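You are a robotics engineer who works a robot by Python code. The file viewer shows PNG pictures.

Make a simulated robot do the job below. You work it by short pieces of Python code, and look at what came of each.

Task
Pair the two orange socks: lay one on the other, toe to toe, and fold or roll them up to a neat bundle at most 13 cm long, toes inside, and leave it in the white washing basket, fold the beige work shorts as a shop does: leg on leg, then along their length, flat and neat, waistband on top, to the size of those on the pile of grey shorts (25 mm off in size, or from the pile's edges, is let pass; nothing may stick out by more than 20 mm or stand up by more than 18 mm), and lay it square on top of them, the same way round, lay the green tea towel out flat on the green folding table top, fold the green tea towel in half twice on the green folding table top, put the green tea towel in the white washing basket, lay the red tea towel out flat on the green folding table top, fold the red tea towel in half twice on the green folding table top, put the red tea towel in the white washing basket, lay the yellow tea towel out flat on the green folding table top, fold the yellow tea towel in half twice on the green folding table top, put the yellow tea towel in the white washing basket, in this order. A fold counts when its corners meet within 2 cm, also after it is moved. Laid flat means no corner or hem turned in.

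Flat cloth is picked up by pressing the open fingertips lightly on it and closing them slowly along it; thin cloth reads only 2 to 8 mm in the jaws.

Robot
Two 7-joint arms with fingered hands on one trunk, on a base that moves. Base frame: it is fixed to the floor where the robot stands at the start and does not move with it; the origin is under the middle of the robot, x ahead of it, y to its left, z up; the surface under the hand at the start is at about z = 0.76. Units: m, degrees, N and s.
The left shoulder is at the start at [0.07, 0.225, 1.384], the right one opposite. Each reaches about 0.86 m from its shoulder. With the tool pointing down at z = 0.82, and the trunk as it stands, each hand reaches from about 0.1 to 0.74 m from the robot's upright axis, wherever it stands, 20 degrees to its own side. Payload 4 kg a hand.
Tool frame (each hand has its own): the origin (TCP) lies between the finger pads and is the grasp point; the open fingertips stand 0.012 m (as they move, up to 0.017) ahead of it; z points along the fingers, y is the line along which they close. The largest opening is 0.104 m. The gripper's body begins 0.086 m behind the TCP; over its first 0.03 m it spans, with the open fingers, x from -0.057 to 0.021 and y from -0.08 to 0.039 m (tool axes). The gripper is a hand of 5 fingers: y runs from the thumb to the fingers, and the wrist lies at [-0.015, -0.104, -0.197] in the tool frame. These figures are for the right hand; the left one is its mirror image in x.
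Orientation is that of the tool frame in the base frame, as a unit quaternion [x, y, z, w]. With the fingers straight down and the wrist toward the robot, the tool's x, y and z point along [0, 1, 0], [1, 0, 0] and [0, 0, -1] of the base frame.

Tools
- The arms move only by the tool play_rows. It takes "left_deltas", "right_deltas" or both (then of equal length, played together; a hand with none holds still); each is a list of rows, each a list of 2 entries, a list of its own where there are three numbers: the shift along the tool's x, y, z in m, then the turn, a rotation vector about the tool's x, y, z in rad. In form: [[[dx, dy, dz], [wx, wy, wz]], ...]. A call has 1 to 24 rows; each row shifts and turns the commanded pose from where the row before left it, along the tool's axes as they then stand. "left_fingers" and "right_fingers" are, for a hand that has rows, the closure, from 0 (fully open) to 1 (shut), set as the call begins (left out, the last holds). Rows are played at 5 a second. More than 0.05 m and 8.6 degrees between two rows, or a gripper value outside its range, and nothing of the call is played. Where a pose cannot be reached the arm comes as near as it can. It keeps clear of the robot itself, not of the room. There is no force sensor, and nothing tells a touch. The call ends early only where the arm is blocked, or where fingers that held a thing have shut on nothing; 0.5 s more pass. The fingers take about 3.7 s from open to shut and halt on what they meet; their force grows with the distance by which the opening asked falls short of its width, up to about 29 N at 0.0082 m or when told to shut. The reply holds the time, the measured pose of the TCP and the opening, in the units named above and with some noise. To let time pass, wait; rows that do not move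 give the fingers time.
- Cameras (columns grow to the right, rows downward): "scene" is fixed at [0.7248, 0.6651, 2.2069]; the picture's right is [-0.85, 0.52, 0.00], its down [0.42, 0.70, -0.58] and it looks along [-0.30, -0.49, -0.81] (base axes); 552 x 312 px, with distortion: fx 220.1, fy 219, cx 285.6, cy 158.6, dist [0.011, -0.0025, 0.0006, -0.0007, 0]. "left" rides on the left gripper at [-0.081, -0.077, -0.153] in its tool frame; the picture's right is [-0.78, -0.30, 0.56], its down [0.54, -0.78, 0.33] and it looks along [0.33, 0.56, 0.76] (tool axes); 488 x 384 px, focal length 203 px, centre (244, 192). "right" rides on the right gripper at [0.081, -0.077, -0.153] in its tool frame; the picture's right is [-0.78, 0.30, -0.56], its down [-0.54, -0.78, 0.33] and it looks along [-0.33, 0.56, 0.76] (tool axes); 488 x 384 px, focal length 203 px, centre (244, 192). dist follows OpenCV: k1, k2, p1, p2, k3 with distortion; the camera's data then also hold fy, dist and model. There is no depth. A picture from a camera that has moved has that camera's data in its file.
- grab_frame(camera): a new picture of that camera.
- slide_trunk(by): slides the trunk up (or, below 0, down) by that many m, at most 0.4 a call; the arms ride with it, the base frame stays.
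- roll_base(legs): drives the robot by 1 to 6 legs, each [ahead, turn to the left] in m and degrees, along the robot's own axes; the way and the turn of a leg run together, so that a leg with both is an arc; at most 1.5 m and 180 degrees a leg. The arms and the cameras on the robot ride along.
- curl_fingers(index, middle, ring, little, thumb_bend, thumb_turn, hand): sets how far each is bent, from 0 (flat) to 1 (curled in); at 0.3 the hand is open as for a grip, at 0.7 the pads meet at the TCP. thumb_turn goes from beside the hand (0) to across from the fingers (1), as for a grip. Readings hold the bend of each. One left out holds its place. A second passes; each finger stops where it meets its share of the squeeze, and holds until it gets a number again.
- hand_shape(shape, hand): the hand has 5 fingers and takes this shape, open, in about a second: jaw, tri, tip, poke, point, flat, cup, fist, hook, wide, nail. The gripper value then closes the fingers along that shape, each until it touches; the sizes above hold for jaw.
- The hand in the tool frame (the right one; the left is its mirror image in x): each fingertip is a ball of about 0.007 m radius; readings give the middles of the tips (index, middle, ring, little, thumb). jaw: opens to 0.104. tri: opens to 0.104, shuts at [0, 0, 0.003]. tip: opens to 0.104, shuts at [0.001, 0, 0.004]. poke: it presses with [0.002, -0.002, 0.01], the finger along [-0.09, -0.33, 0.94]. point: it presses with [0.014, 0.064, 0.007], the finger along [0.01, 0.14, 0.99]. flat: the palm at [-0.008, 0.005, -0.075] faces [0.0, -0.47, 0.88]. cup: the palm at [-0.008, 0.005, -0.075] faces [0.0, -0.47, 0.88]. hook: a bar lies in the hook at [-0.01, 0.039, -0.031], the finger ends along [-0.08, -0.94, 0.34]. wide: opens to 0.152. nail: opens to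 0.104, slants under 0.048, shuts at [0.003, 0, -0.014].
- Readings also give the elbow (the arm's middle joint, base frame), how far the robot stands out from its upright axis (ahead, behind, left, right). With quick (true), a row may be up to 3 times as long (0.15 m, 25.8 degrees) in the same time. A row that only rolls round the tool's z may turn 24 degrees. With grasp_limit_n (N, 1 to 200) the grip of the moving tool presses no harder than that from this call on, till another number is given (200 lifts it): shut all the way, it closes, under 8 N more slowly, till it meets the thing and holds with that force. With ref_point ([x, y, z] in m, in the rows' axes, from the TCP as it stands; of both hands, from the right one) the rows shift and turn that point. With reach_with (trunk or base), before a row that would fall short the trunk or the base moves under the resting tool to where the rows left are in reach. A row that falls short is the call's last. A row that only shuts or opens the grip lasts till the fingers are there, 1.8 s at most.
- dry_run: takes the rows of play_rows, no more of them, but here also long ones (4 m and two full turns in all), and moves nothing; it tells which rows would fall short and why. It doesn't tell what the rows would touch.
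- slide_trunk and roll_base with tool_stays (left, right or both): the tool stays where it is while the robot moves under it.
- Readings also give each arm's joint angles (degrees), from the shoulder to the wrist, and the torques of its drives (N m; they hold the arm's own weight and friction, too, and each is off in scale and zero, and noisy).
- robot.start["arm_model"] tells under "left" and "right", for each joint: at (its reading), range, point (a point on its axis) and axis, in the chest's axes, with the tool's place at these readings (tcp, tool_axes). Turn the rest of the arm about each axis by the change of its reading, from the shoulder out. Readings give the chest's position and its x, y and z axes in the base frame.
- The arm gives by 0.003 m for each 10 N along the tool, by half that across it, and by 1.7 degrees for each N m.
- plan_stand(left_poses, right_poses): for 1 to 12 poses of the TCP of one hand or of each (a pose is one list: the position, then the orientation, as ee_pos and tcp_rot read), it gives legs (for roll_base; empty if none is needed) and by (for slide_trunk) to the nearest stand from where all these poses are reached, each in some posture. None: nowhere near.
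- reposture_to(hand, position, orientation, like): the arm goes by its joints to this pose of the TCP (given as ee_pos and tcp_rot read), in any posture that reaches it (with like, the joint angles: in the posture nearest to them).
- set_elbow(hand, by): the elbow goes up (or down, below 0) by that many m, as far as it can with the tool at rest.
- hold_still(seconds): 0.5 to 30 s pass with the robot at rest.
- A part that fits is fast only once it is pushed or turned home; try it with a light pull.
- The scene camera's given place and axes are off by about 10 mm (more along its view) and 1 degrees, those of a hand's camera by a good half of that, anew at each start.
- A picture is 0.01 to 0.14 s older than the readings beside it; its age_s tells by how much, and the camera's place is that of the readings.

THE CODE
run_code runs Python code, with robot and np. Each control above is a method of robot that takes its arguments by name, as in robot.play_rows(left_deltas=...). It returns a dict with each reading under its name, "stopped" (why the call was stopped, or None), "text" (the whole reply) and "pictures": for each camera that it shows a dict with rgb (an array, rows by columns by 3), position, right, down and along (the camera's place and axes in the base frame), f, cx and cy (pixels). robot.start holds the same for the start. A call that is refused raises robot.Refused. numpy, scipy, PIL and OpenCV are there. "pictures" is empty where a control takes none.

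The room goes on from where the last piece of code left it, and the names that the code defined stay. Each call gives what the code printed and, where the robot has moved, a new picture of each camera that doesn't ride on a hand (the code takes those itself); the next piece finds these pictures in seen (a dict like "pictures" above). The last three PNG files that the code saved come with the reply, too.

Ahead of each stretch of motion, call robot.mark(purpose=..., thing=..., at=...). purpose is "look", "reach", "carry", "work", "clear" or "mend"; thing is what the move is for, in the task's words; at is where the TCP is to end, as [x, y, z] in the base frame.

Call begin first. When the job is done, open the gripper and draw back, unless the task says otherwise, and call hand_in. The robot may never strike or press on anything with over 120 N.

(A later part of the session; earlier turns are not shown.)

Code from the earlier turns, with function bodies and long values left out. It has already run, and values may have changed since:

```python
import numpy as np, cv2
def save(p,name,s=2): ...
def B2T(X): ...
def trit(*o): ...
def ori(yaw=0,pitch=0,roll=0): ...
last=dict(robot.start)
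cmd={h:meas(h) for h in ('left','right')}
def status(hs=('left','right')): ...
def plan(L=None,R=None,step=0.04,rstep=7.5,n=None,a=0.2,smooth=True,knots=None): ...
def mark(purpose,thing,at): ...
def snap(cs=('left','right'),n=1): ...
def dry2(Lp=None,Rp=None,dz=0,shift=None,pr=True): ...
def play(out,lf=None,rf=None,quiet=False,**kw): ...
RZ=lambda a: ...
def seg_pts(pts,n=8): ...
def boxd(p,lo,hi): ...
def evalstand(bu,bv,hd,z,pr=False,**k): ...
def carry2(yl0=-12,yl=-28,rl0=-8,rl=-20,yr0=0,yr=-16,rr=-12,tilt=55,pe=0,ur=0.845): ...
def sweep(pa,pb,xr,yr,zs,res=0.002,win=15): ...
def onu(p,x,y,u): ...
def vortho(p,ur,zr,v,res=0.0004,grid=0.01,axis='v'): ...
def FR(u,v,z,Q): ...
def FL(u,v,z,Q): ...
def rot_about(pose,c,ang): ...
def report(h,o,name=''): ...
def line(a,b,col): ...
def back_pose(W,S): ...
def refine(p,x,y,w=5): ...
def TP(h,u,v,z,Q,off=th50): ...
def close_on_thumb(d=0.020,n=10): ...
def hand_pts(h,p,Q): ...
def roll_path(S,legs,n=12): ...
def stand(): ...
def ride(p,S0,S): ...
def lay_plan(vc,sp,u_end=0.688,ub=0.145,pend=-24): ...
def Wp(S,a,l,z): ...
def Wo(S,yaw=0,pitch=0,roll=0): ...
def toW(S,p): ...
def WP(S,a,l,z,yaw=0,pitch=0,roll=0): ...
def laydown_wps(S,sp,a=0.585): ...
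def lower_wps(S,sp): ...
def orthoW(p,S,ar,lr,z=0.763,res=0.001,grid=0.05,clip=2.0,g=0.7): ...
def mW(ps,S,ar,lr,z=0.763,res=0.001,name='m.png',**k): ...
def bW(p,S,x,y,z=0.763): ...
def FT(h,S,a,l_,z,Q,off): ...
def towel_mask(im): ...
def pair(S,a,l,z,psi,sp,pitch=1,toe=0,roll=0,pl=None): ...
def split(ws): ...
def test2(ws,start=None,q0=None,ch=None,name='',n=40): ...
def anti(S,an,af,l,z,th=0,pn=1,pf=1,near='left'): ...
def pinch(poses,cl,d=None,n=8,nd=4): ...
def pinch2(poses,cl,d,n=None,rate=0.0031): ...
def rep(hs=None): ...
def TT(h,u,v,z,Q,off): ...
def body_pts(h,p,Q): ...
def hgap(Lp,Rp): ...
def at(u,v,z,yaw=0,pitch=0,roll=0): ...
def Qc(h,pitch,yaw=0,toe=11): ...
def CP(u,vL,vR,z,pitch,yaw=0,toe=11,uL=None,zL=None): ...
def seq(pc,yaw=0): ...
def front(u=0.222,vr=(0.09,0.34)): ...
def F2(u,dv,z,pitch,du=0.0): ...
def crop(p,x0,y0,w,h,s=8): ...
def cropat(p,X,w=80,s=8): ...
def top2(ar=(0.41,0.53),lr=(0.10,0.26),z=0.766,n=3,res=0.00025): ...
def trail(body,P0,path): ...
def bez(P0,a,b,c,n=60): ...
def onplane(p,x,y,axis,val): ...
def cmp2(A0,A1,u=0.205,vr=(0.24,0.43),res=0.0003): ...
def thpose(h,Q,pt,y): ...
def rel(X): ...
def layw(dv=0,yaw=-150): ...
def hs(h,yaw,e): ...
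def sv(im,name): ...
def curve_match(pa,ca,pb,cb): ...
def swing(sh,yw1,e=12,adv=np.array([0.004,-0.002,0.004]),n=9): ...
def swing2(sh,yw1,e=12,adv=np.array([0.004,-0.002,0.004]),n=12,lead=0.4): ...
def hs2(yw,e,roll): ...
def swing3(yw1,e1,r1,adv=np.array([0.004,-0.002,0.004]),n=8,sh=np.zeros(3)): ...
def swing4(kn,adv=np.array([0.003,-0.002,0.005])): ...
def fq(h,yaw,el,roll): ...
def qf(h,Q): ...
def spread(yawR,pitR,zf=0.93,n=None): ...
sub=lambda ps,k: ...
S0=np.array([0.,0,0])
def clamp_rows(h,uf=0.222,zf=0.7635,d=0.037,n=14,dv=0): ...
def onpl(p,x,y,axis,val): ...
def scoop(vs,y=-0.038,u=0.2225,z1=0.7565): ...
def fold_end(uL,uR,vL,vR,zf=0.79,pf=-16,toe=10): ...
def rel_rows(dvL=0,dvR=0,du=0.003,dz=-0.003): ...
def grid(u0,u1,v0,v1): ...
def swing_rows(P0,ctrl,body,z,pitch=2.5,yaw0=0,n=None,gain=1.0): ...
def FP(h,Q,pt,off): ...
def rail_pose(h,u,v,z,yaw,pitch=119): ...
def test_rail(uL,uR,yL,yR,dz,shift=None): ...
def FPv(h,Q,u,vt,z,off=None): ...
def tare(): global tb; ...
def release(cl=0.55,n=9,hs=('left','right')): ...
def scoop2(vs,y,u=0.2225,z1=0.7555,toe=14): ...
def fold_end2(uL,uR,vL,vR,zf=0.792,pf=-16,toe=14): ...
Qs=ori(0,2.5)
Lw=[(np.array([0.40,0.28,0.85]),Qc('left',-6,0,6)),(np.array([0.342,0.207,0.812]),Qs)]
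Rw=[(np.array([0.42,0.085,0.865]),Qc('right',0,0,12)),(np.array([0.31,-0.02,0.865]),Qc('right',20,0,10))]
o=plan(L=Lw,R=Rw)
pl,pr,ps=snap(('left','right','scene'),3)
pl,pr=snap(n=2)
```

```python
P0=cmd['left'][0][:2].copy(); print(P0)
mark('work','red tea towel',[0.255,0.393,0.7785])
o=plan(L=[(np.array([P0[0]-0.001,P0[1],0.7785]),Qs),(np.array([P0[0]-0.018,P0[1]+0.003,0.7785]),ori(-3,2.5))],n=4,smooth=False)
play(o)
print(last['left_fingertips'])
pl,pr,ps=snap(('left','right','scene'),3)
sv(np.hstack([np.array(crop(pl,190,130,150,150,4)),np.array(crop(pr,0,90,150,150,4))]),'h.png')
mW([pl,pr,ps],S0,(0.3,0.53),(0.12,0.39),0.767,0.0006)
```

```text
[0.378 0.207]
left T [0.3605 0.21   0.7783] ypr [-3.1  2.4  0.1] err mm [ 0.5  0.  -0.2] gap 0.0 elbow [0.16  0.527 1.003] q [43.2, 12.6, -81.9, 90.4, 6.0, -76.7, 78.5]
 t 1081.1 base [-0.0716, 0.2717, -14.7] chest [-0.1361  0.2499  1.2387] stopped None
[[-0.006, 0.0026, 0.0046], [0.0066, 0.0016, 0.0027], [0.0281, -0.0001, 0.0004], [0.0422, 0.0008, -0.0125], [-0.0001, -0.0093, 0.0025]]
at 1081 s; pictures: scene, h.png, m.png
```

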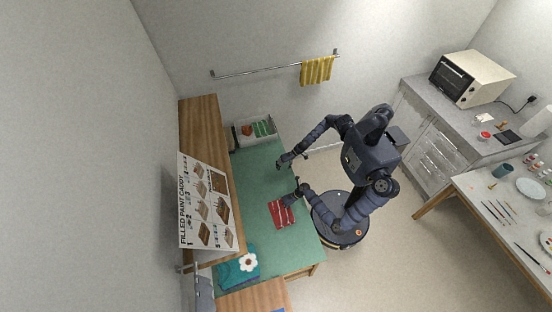

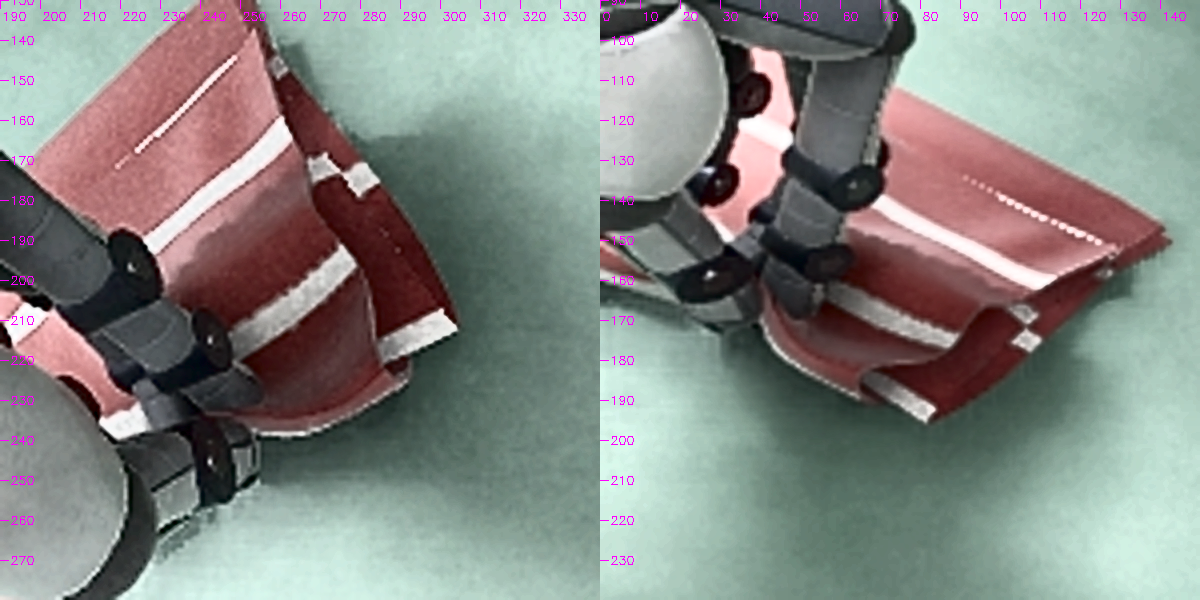

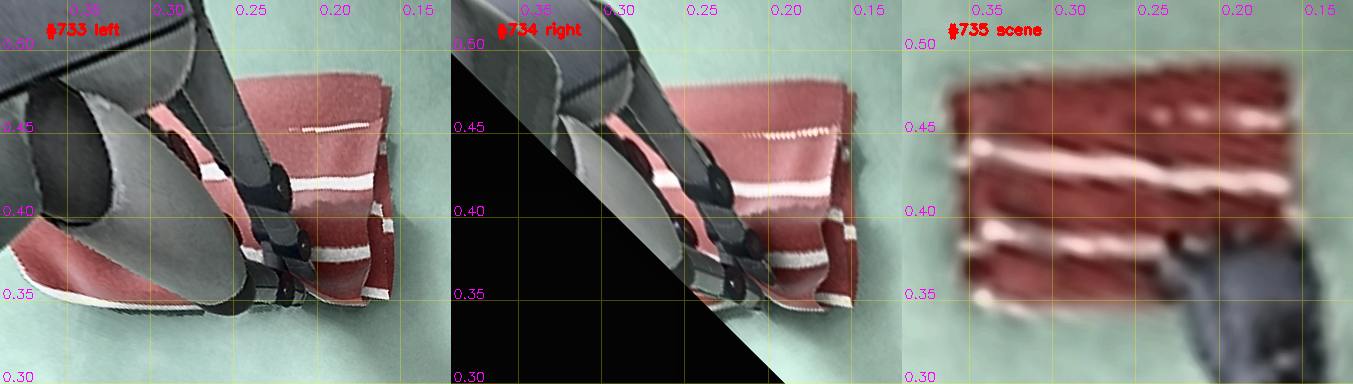

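```python
ctrl=((0.292,0.218),(0.243,0.303),(0.257,0.393))
P1=cmd['left'][0][:2].copy()
W,th=swing_rows(P1,((0.292,0.222),(0.243,0.303),(0.257,0.393)),grid(0.35,0.485,0.155,0.36),0.7785,yaw0=-3,gain=0.86)
print(th,[w[0][:2].round(3).tolist() for w in W])
o=plan(L=W[:2],step=0.015,rstep=5)
if dry2(o['left'],None): play(o)
pl,pr,ps=snap(('left','right','scene'),3)
sv(np.hstack([np.array(crop(pl,190,130,150,150,4)),np.array(crop(pr,0,90,150,150,4))]),'h.png')
mW([pl,pr,ps],S0,(0.27,0.53),(0.12,0.39),0.767,0.0006)
```

```text
-72.37703276857216 [[0.34, 0.216], [0.322, 0.225], [0.305, 0.238], [0.29, 0.254], [0.278, 0.272], [0.268, 0.293], [0.26, 0.316], [0.256, 0.341], [0.255, 0.366], [0.257, 0.393]]
   every row is in reach
left T [0.322  0.225  0.7785] ypr [-15.7   2.6   0.2] err mm [0.2 0.  0. ] gap 0.0 elbow [0.153 0.57  1.01 ] q [43.4, 20.4, -86.2, 100.6, 7.1, -70.9, 72.9]
 t 1082.2 base [-0.0716, 0.2717, -14.7] chest [-0.1362  0.2501  1.2383] stopped None
at 1082 s; pictures: scene, h.png, m.png
```

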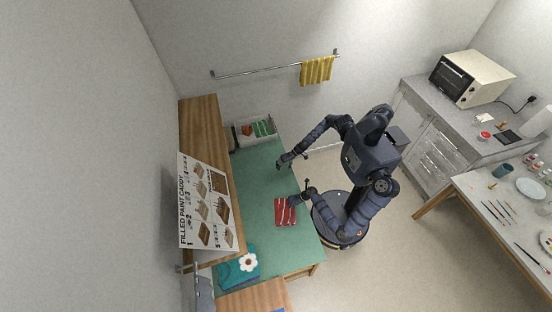

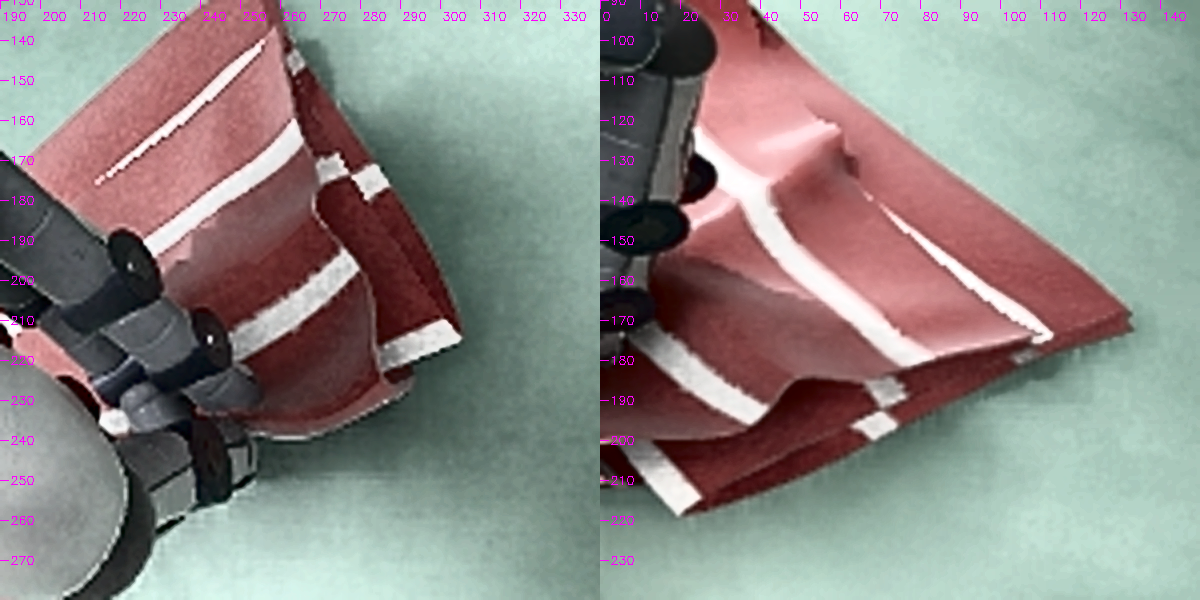

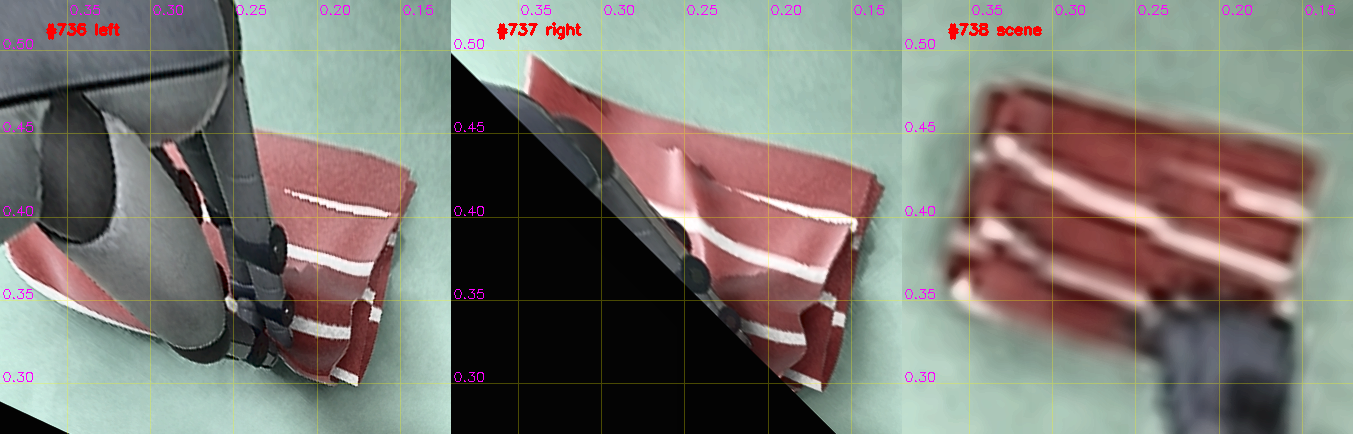

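```python
o=plan(L=W[2:],step=0.02,rstep=5)
if dry2(o['left'],None): play(o)
pl,pr,ps=snap(('left','right','scene'),3)
sv(np.hstack([pl['rgb'],pr['rgb']]),'h.png')
mW([pl,ps],S0,(0.17,0.47),(0.2,0.47),0.767,0.0006)
```

```text
every row is in reach
left T [0.2582 0.3931 0.7783] ypr [-75.3   2.5  -0.4] err mm [ 1.2  0.1 -0.2] gap 0.0 elbow [0.18  0.694 1.21 ] q [86.9, 44.0, -141.1, 107.4, 55.7, -1.7, 10.1]
 t 1085.7 base [-0.0716, 0.2717, -14.7] chest [-0.136   0.2497  1.2386] stopped None
at 1086 s; pictures: scene, h.png, m.png
```

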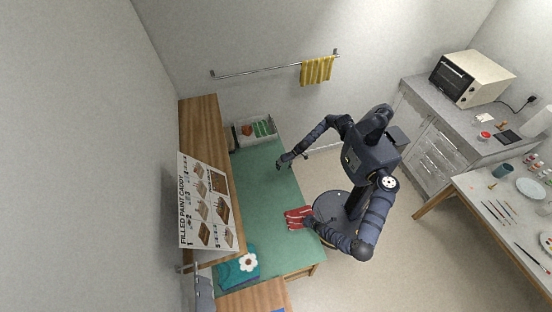

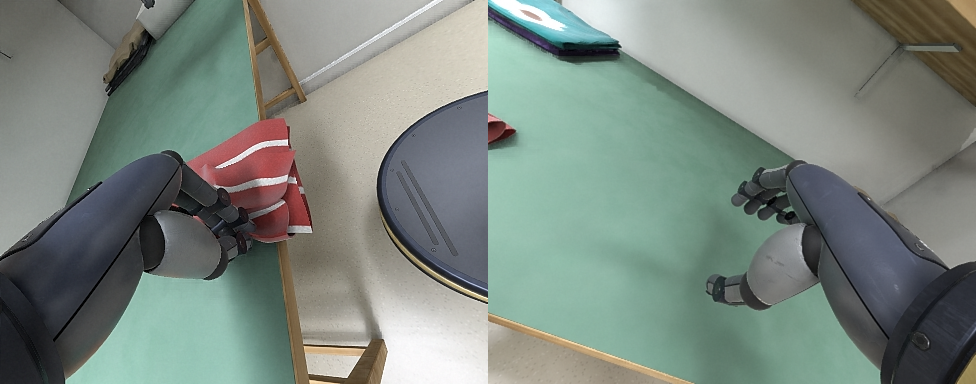

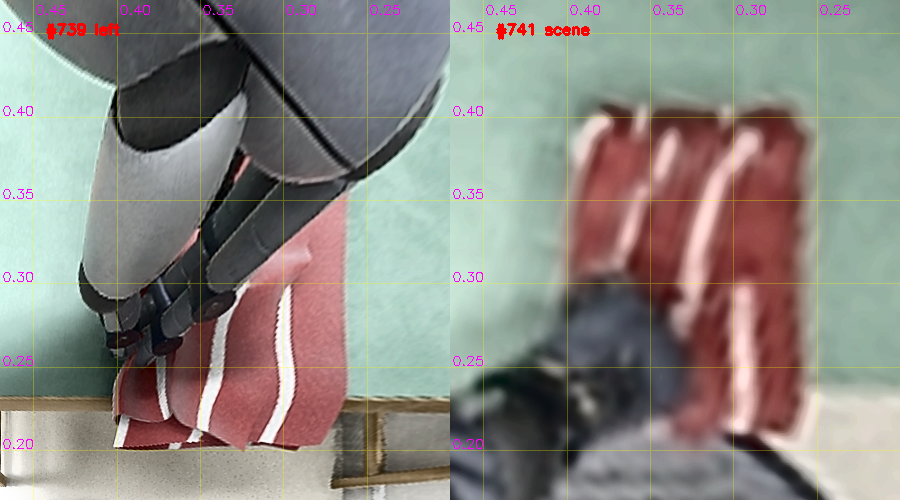

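```python
o=plan(L=[(cmd['left'][0]+[0.001,-0.010,-0.004],cmd['left'][1])],n=2)
play(o,quiet=True)
mark('clear','red tea towel',[0.255,0.40,0.81])
pinch2({'left':cmd['left']},{'left':0.62},{'left':-0.016},n=7)
play(plan(L=[(cmd['left'][0]+[0,0,0.035],cmd['left'][1])],n=3))
pl,pr,ps=snap(('left','right','scene'),4)
sv(np.hstack([pl['rgb'],pr['rgb']]),'h.png')
mW([pl,ps],S0,(0.17,0.47),(0.2,0.47),0.767,0.0006)
```

```text
left T [0.2548 0.3987 0.8092] ypr [-75.4   2.5  -0.2] err mm [0.9 0.2 0.4] gap 0.0408 elbow [0.175 0.701 1.239] q [94.0, 45.4, -145.2, 112.4, 56.7, -2.0, 11.3]
 t 1089.4 base [-0.0716, 0.2717, -14.7] chest [-0.1363  0.25    1.2386] stopped None
at 1089 s; pictures: scene, h.png, m.png
```

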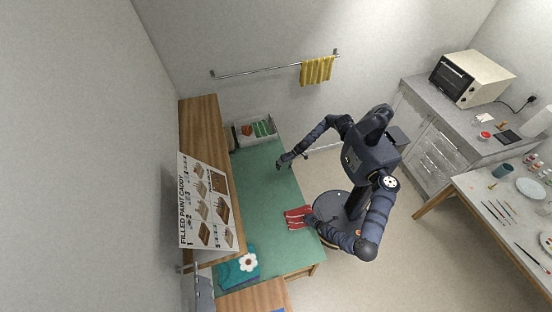

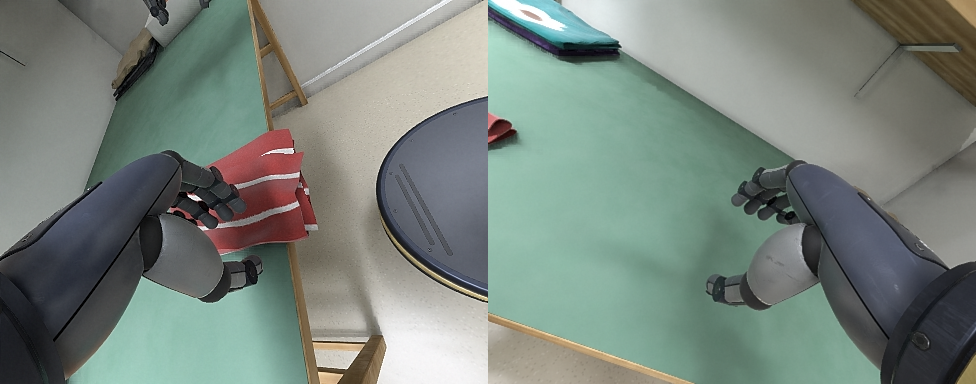

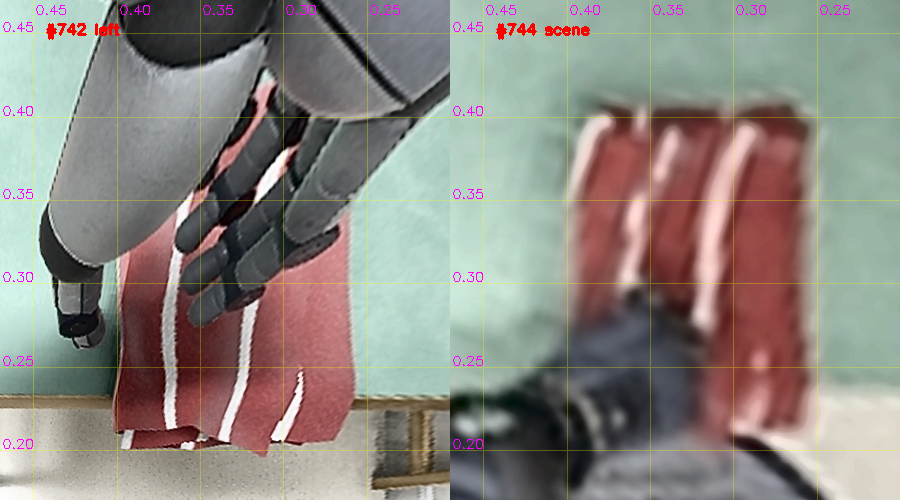

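```python
pl,pr,ps=snap(('left','right','scene'),8)
sv(np.array(crop(pl,200,115,140,140,7)),'c.png')
sv(np.array(crop(pr,0,100,50,50,10)),'s.png')
```

```text
at 1089 s; pictures: c.png, s.png
```

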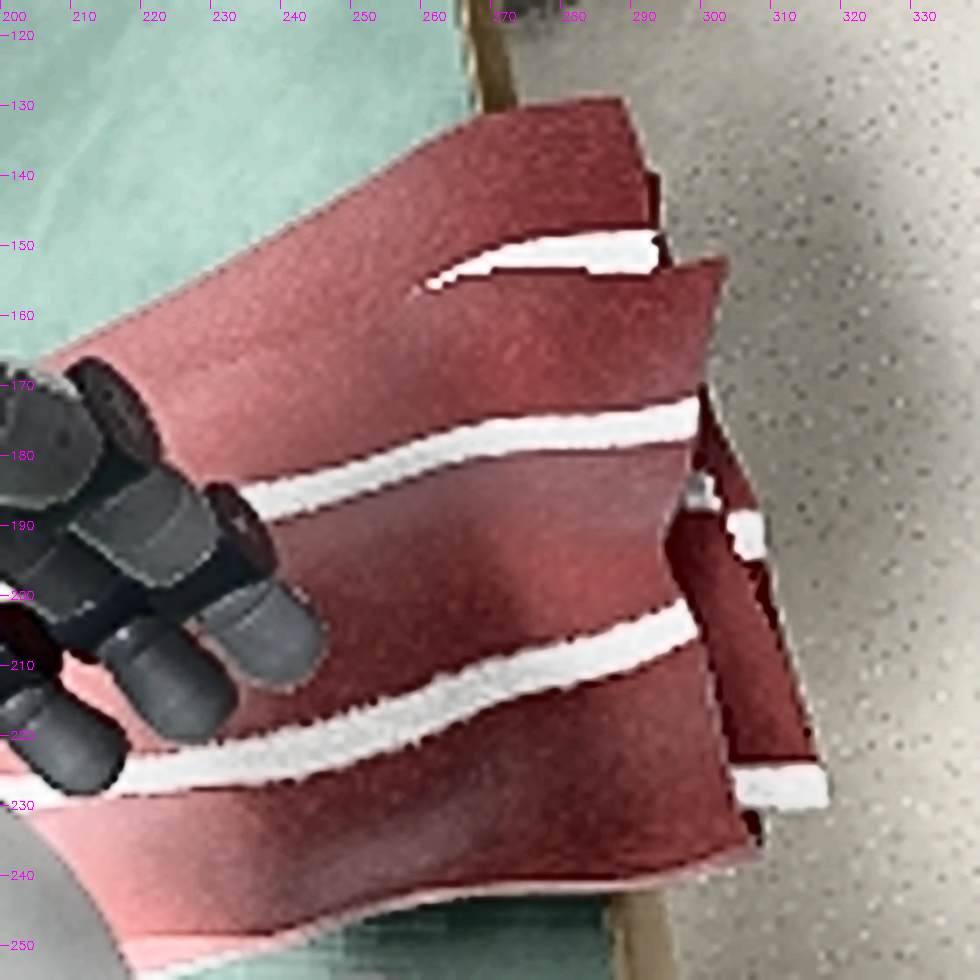

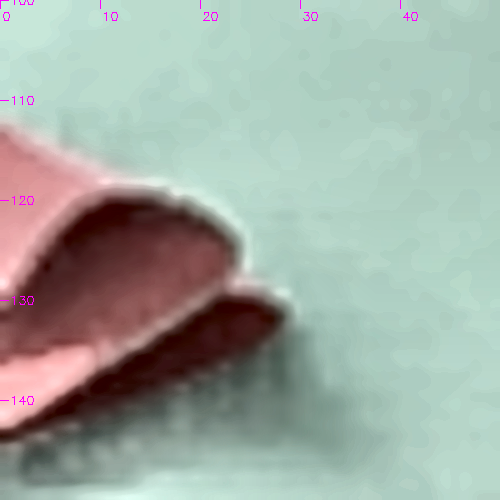

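```python
Qd=ori(-80,-14)
offL=np.array(last['left_fingertips'][1]); print(offL)
pA=FP('left',Qd,[0.266,0.305,0.79],offL); pB=FP('left',Qd,[0.266,0.305,0.7695],offL); pC=FP('left',Qd,[0.270,0.277,0.7695],offL)
o=plan(L=[(pA[0]+[0,0.012,0.012],Qd),pA,(pB[0]+[0,0,0.006],Qd)],step=0.02)
mark('mend','red tea towel',pC[0])
if dry2(o['left']+[pB,pC],None):
    play(o,quiet=True); tare()
    play(plan(L=[pB],n=2),quiet=True); rep(['left'])
    pl,ps=snap(('left','scene'),3)
    sv(np.array(crop(pl,180,115,160,160,5)),'c.png')
    mW([pl,ps],S0,(0.17,0.47),(0.2,0.47),0.767,0.0006)
```

```text
[0.0109 0.0272 0.0035]
   every row is in reach
left F [-0.   1.3 -3.6] dz mm 1.5 [[0.2501, 0.3023, 0.771], [0.2669, 0.3038, 0.771], [0.2464, 0.3543, 0.7852]]
at 1092 s; pictures: scene, c.png, m.png
```

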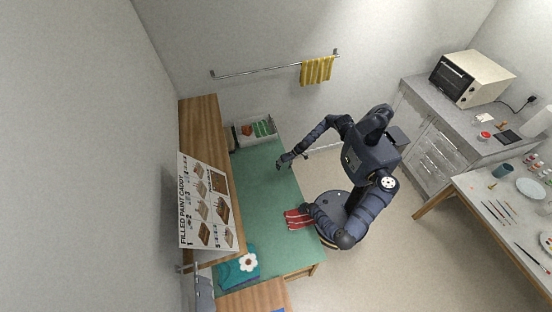

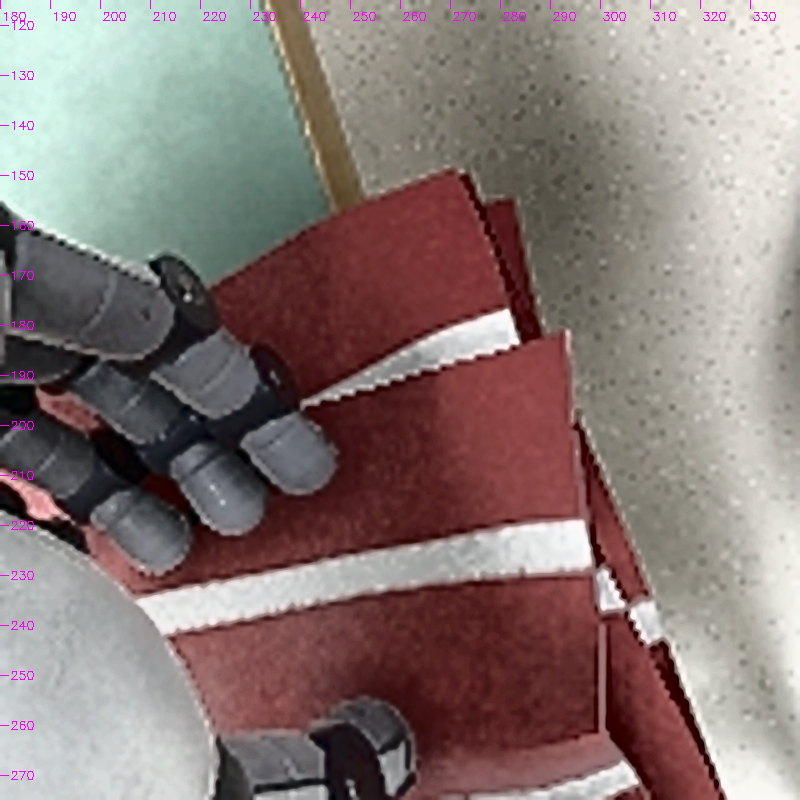

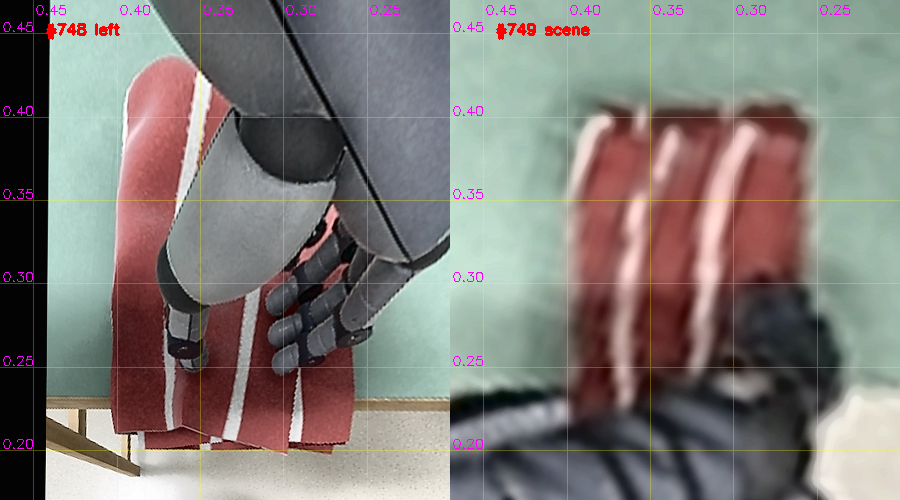

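```python
pC=FP('left',Qd,[0.268,0.277,0.7692],offL)
play(plan(L=[pC],n=6),quiet=True); rep(['left'])
pl,ps=snap(('left','scene'),3)
sv(np.array(crop(pl,180,150,160,160,5)),'c.png')
mW([pl,ps],S0,(0.17,0.47),(0.2,0.47),0.767,0.0006)
```

```text
left F [ 0.7 -3.  -5.3] dz mm 1.8 [[0.2525, 0.2761, 0.771], [0.2693, 0.2777, 0.771], [0.2487, 0.3282, 0.7852]]
at 1094 s; pictures: scene, c.png, m.png
```

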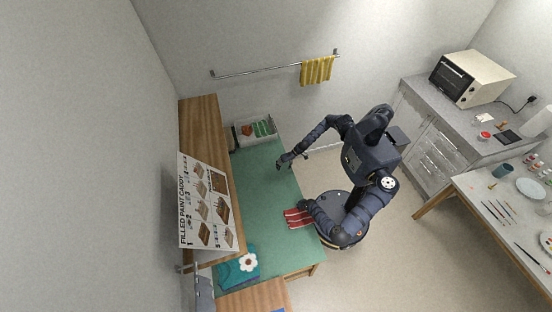

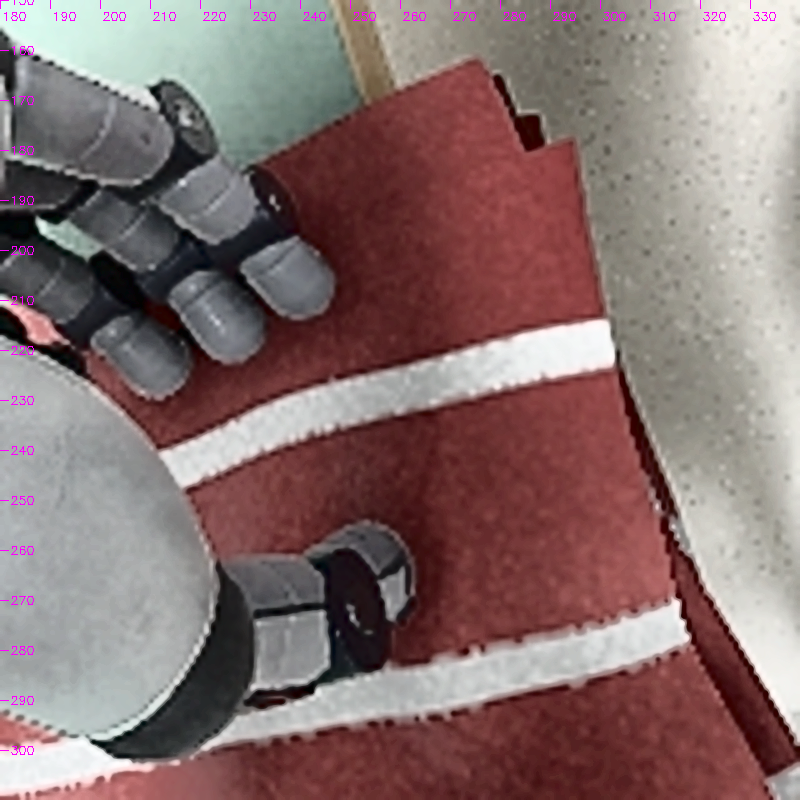

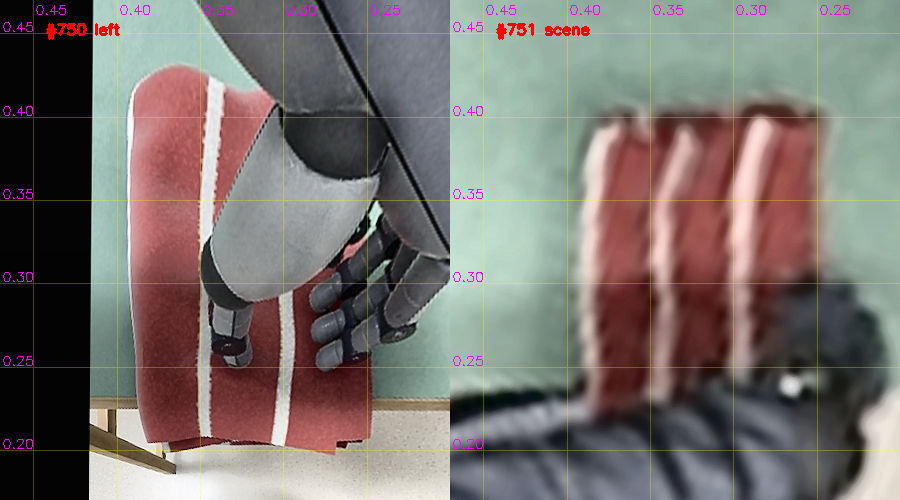

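```python
p,Q=cmd['left']
mark('reach','red tea towel',[0.24,0.29,0.786])
Lw=[(p+[-0.002,0.002,0.025],Q),(np.array([0.215,0.325,0.835]),ori(-45,24)),(np.array([0.175,0.295,0.80]),Qc('left',56,0,14))]
o=plan(L=Lw)
if dry2(o['left'],None): play(o,lf=0.36)
pl,pr,ps=snap(('left','right','scene'),6)
sv(np.array(crop(pl,130,150,240,160,5)),'c.png')
mW([ps],S0,(0.17,0.47),(0.2,0.47),0.767,0.0006)
```

```text
every row is in reach
left T [0.1749 0.2948 0.7997] ypr [ -0.1  55.8 -14. ] err mm [-0.1 -0.2 -0.3] gap 0.0664 elbow [-0.097  0.634  0.949] q [-7.2, 32.0, -76.0, 101.6, -101.9, -70.0, 121.9]
 t 1098.3 base [-0.0716, 0.2717, -14.7] chest [-0.1363  0.2499  1.2378] stopped None
at 1098 s; pictures: scene, c.png, m.png
```

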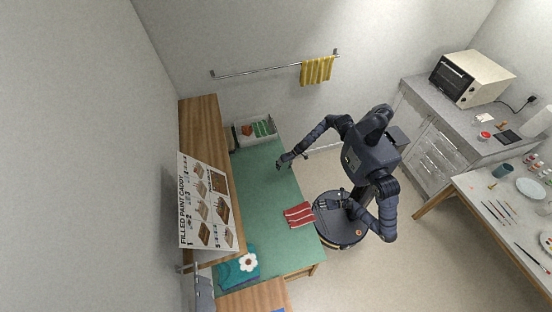

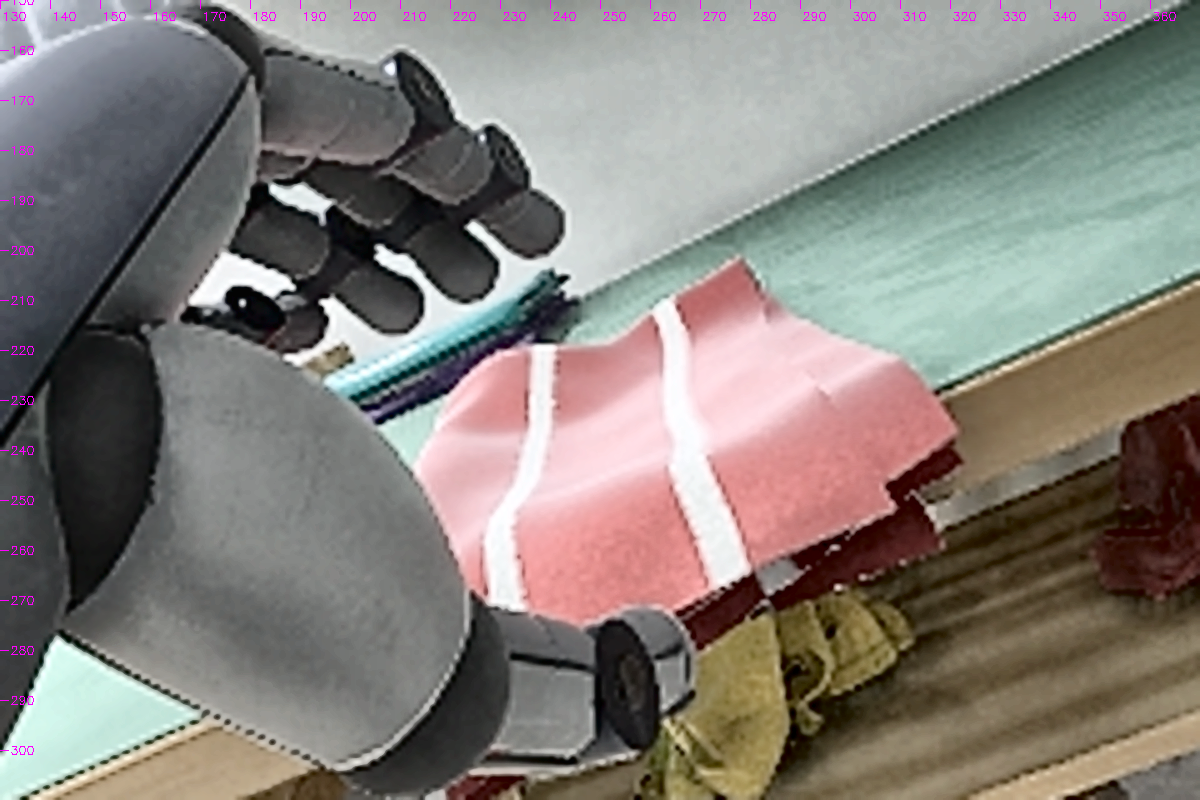

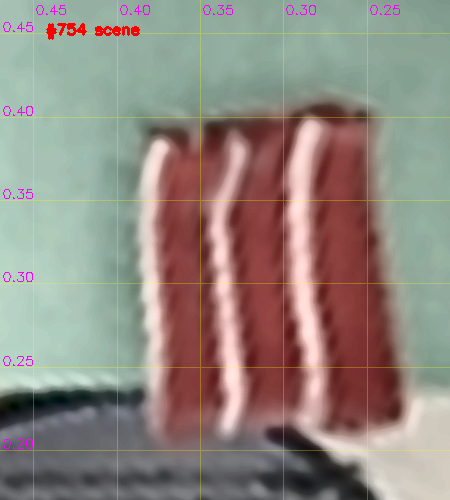

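```python
for nm,xy in (('L4 side',(296,229)),('L3 side',(309,221)),('L4 stripe',(266.5,243)),('tbl',(319,227))):
    print(nm,onpl(pl,*xy,0,0.236).round(4))
for nm,xy in (('L4',(308.5,252)),('L3',(321.5,236)),('L2',(322,242)),('L1',(318.5,259))):
    print(nm,[onpl(pl,*xy,0,u).round(4).tolist() for u in (0.200,0.21)])
print(B2T(pl['position']))
sv(np.array(crop(pl,255,195,80,80,12)),'c.png')
```

```text
L4 side [0.236  0.2517 0.7678]
L3 side [0.236 0.235 0.77 ]
L4 stripe [0.236  0.2889 0.767 ]
tbl [0.236  0.2282 0.7594]
L4 [[0.2, 0.2509, 0.7528], [0.21, 0.2508, 0.7488]]
L3 [[0.2, 0.2335, 0.7618], [0.21, 0.2326, 0.7583]]
L2 [[0.2, 0.2356, 0.7565], [0.21, 0.2347, 0.7527]]
L1 [[0.2, 0.2455, 0.743], [0.21, 0.2451, 0.7385]]
[0.0048 0.2521 0.8305]
at 1098 s; pictures: c.png
```

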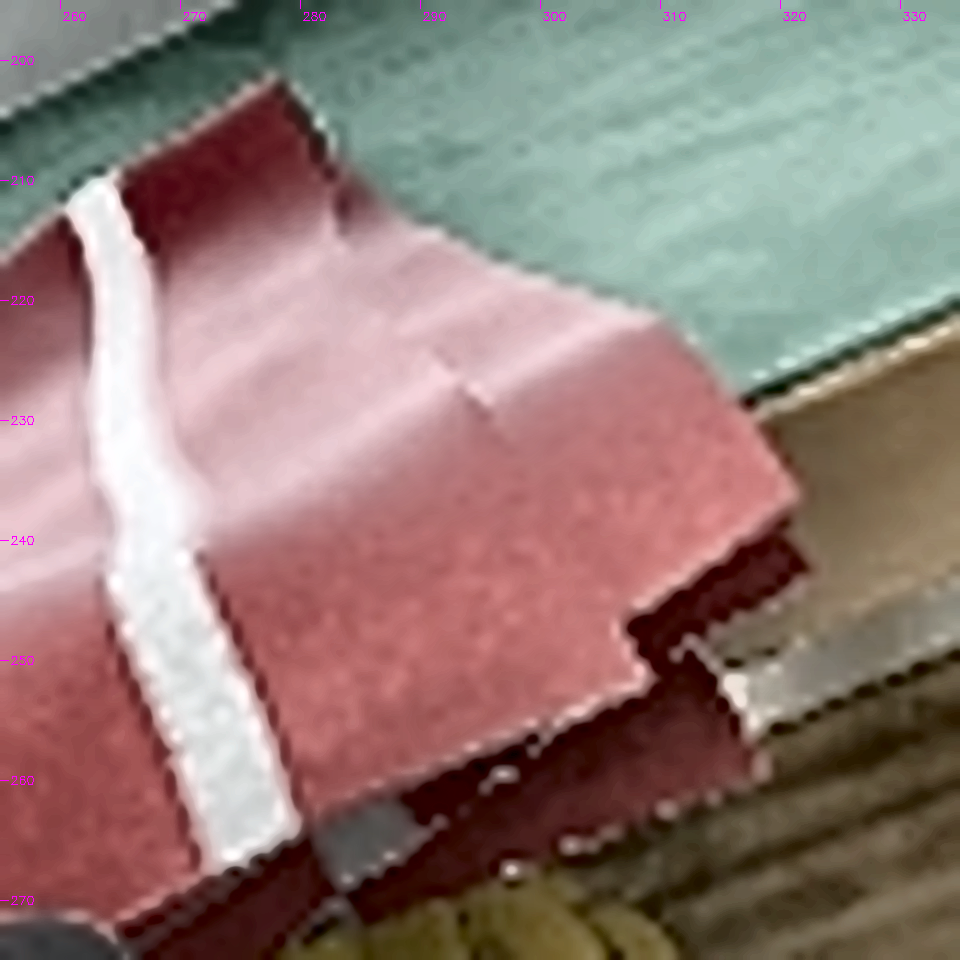

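```python
mark('mend','red tea towel',[0.18,0.125,0.79])
Rw=[(np.array([0.22,0.07,0.835]),Qc('right',44,0,13)),(np.array([0.165,0.125,0.785]),Qc('right',58,0,14))]
o=plan(R=Rw)
print(hgap([cmd['left']]*len(o['right']),o['right']))
if dry2(None,o['right']): play(o)
pl,pr,ps=snap(('left','right','scene'),6)
save(pr,'h.png',2)
sv(np.array(crop(pr,0,130,200,130,6)),'c.png')
```

```text
0.05034707171779532
   every row is in reach
right T [0.1655 0.1259 0.7852] ypr [-0.2 57.9 13.9] err mm [0.5 0.9 0.2] gap 0.0662 elbow [-0.289  0.052  0.994] q [-45.8, -4.5, -2.9, 99.8, -19.1, 42.2, 17.7]
 t 1100.4 base [-0.0716, 0.2717, -14.7] chest [-0.1362  0.2503  1.2374] stopped None
at 1100 s; pictures: scene, h.png, c.png
```

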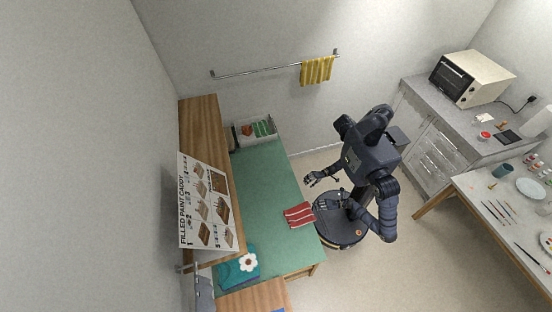

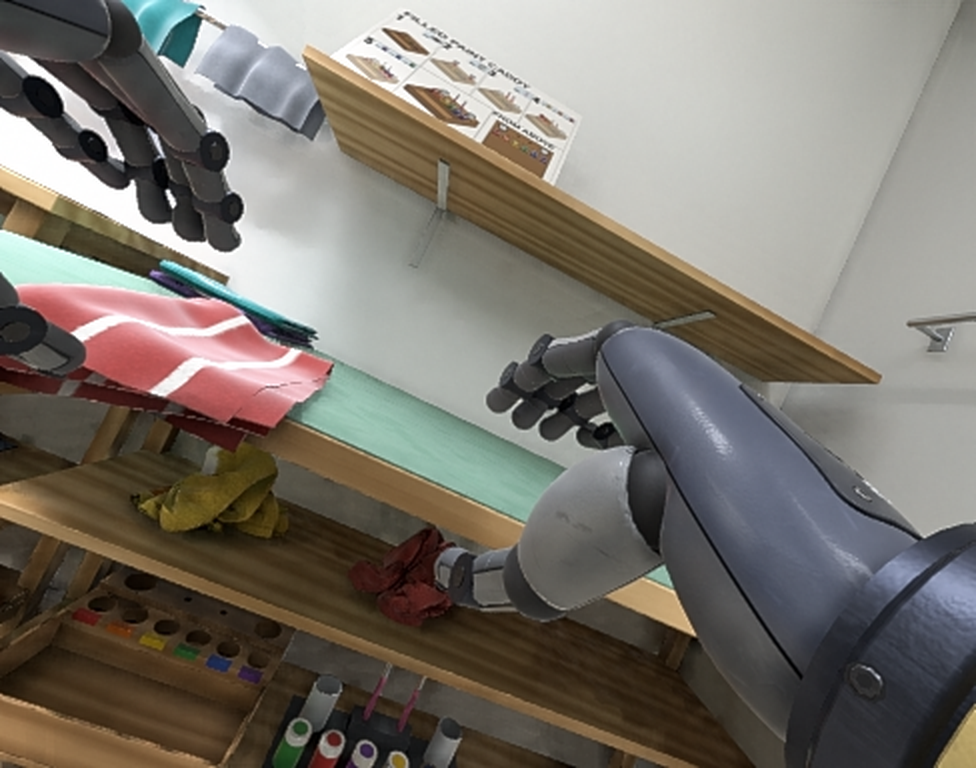

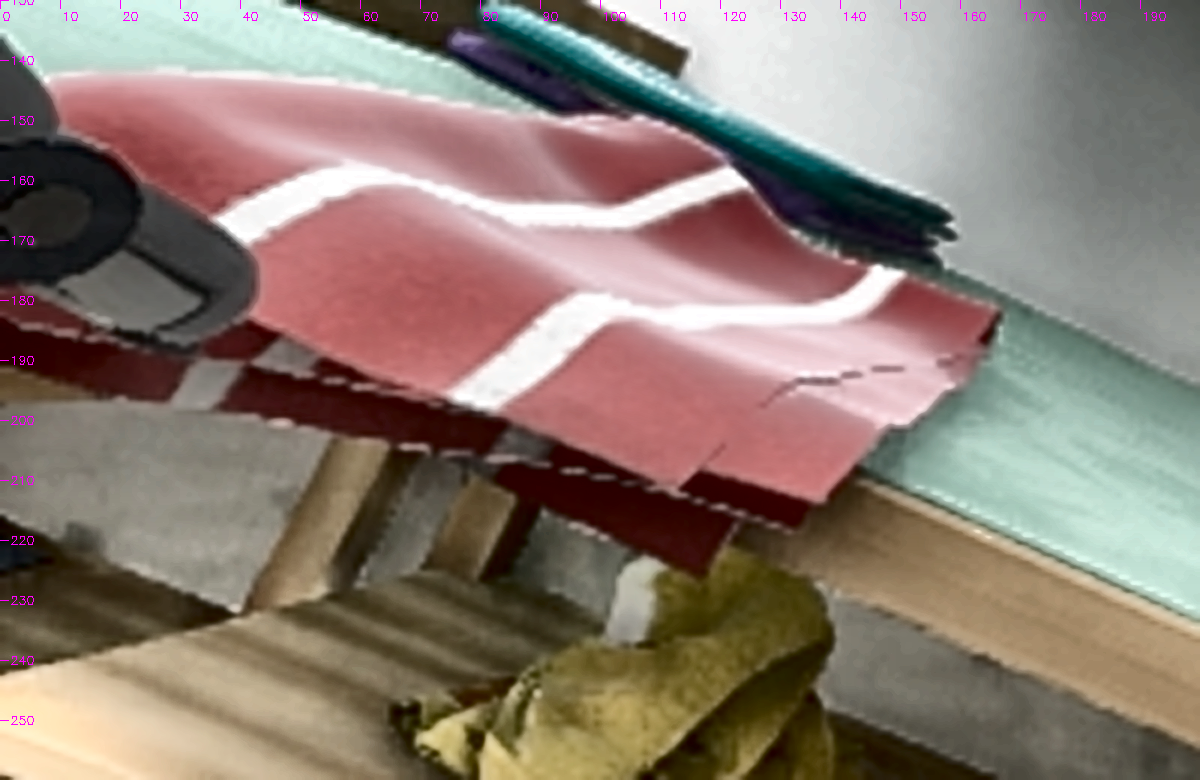

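```python
C={}
for nm,a,b in (('L4',(308.5,252),(112.5,211)),('L3',(321.5,236),(137,213.5)),('L2',(322,242),(133,218)),('L1',(318.5,259),(117,226)),('far',(277.5,201),(166.5,182))):
    C[nm],e=trit((pl,*a),(pr,*b)); print(nm,C[nm].round(4),e)
import itertools
for a,b in itertools.combinations(['L1','L2','L3','L4'],2): print(a,b,round(np.linalg.norm(C[a]-C[b])*100,2))
sv(np.array(crop(pl,180,190,160,130,7)),'c.png')
```

```text
L4 [0.2112 0.2511 0.7469] [0.0018, 0.0018]
L3 [0.223  0.2316 0.7519] [0.0021, 0.0021]
L2 [0.2252 0.2337 0.7451] [0.0022, 0.0022]
L1 [0.2256 0.2449 0.7298] [0.002, 0.002]
far [0.4216 0.2597 0.7822] [0.0028, 0.0028]
L1 L2 1.89
L1 L3 2.59
L1 L4 2.32
L2 L3 0.75
L2 L4 2.24
L3 L4 2.33
at 1100 s; pictures: c.png
```

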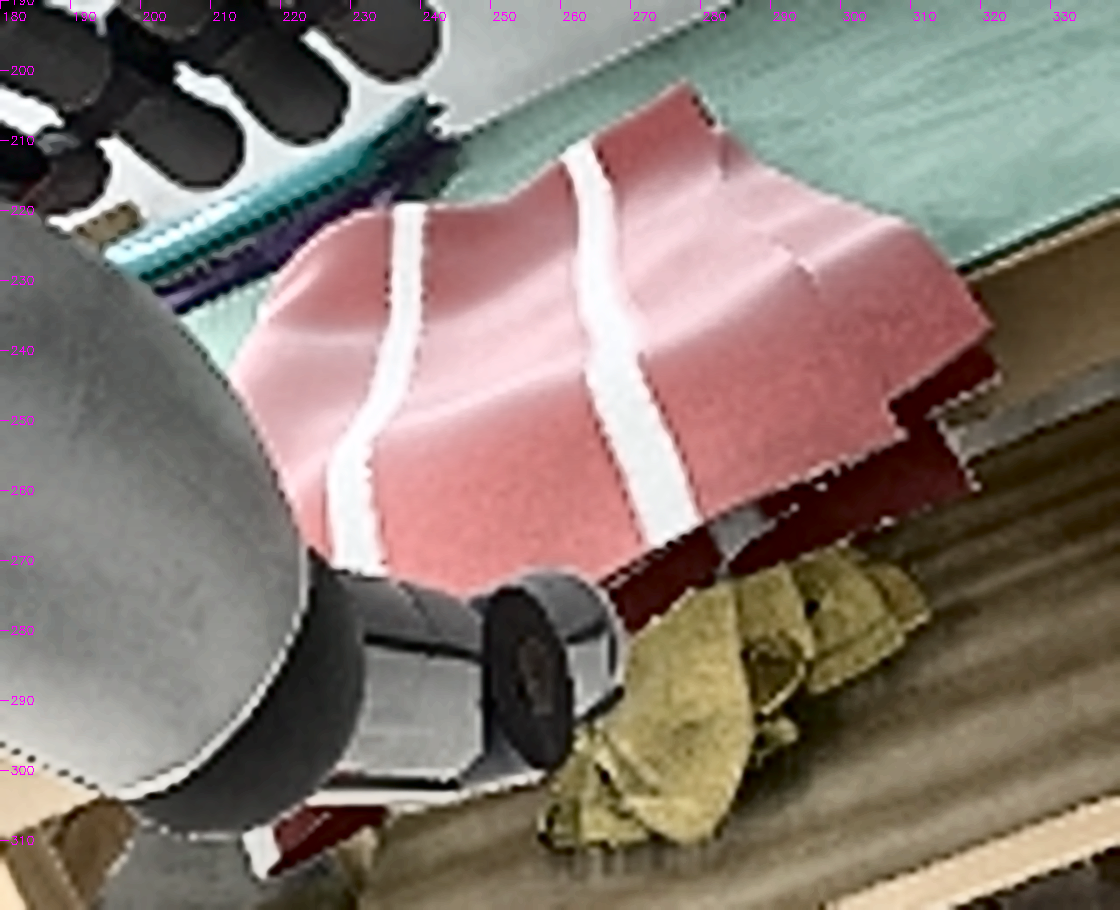

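```python
mark('mend','red tea towel',[0.17,0.41,0.785])
o=plan(L=[(np.array([0.165,0.412,0.78]),Qc('left',58,0,14))])
if dry2(o['left'],None): play(o)
pl,pr,ps=snap(('left','right','scene'),6)
sv(np.array(crop(pl,240,130,240,160,5)),'c.png')
sv(np.array(crop(pr,0,120,160,120,7)),'h.png')
```

```text
every row is in reach
left T [0.1655 0.4118 0.78  ] ypr [ -0.3  57.7 -14. ] err mm [ 0.5 -0.2  0. ] gap 0.0664 elbow [-0.092  0.703  0.999] q [-7.7, 46.9, -76.6, 99.1, -105.7, -76.3, 139.0]
 t 1101.5 base [-0.0716, 0.2717, -14.7] chest [-0.1362  0.2497  1.2375] stopped None
at 1102 s; pictures: scene, c.png, h.png
```

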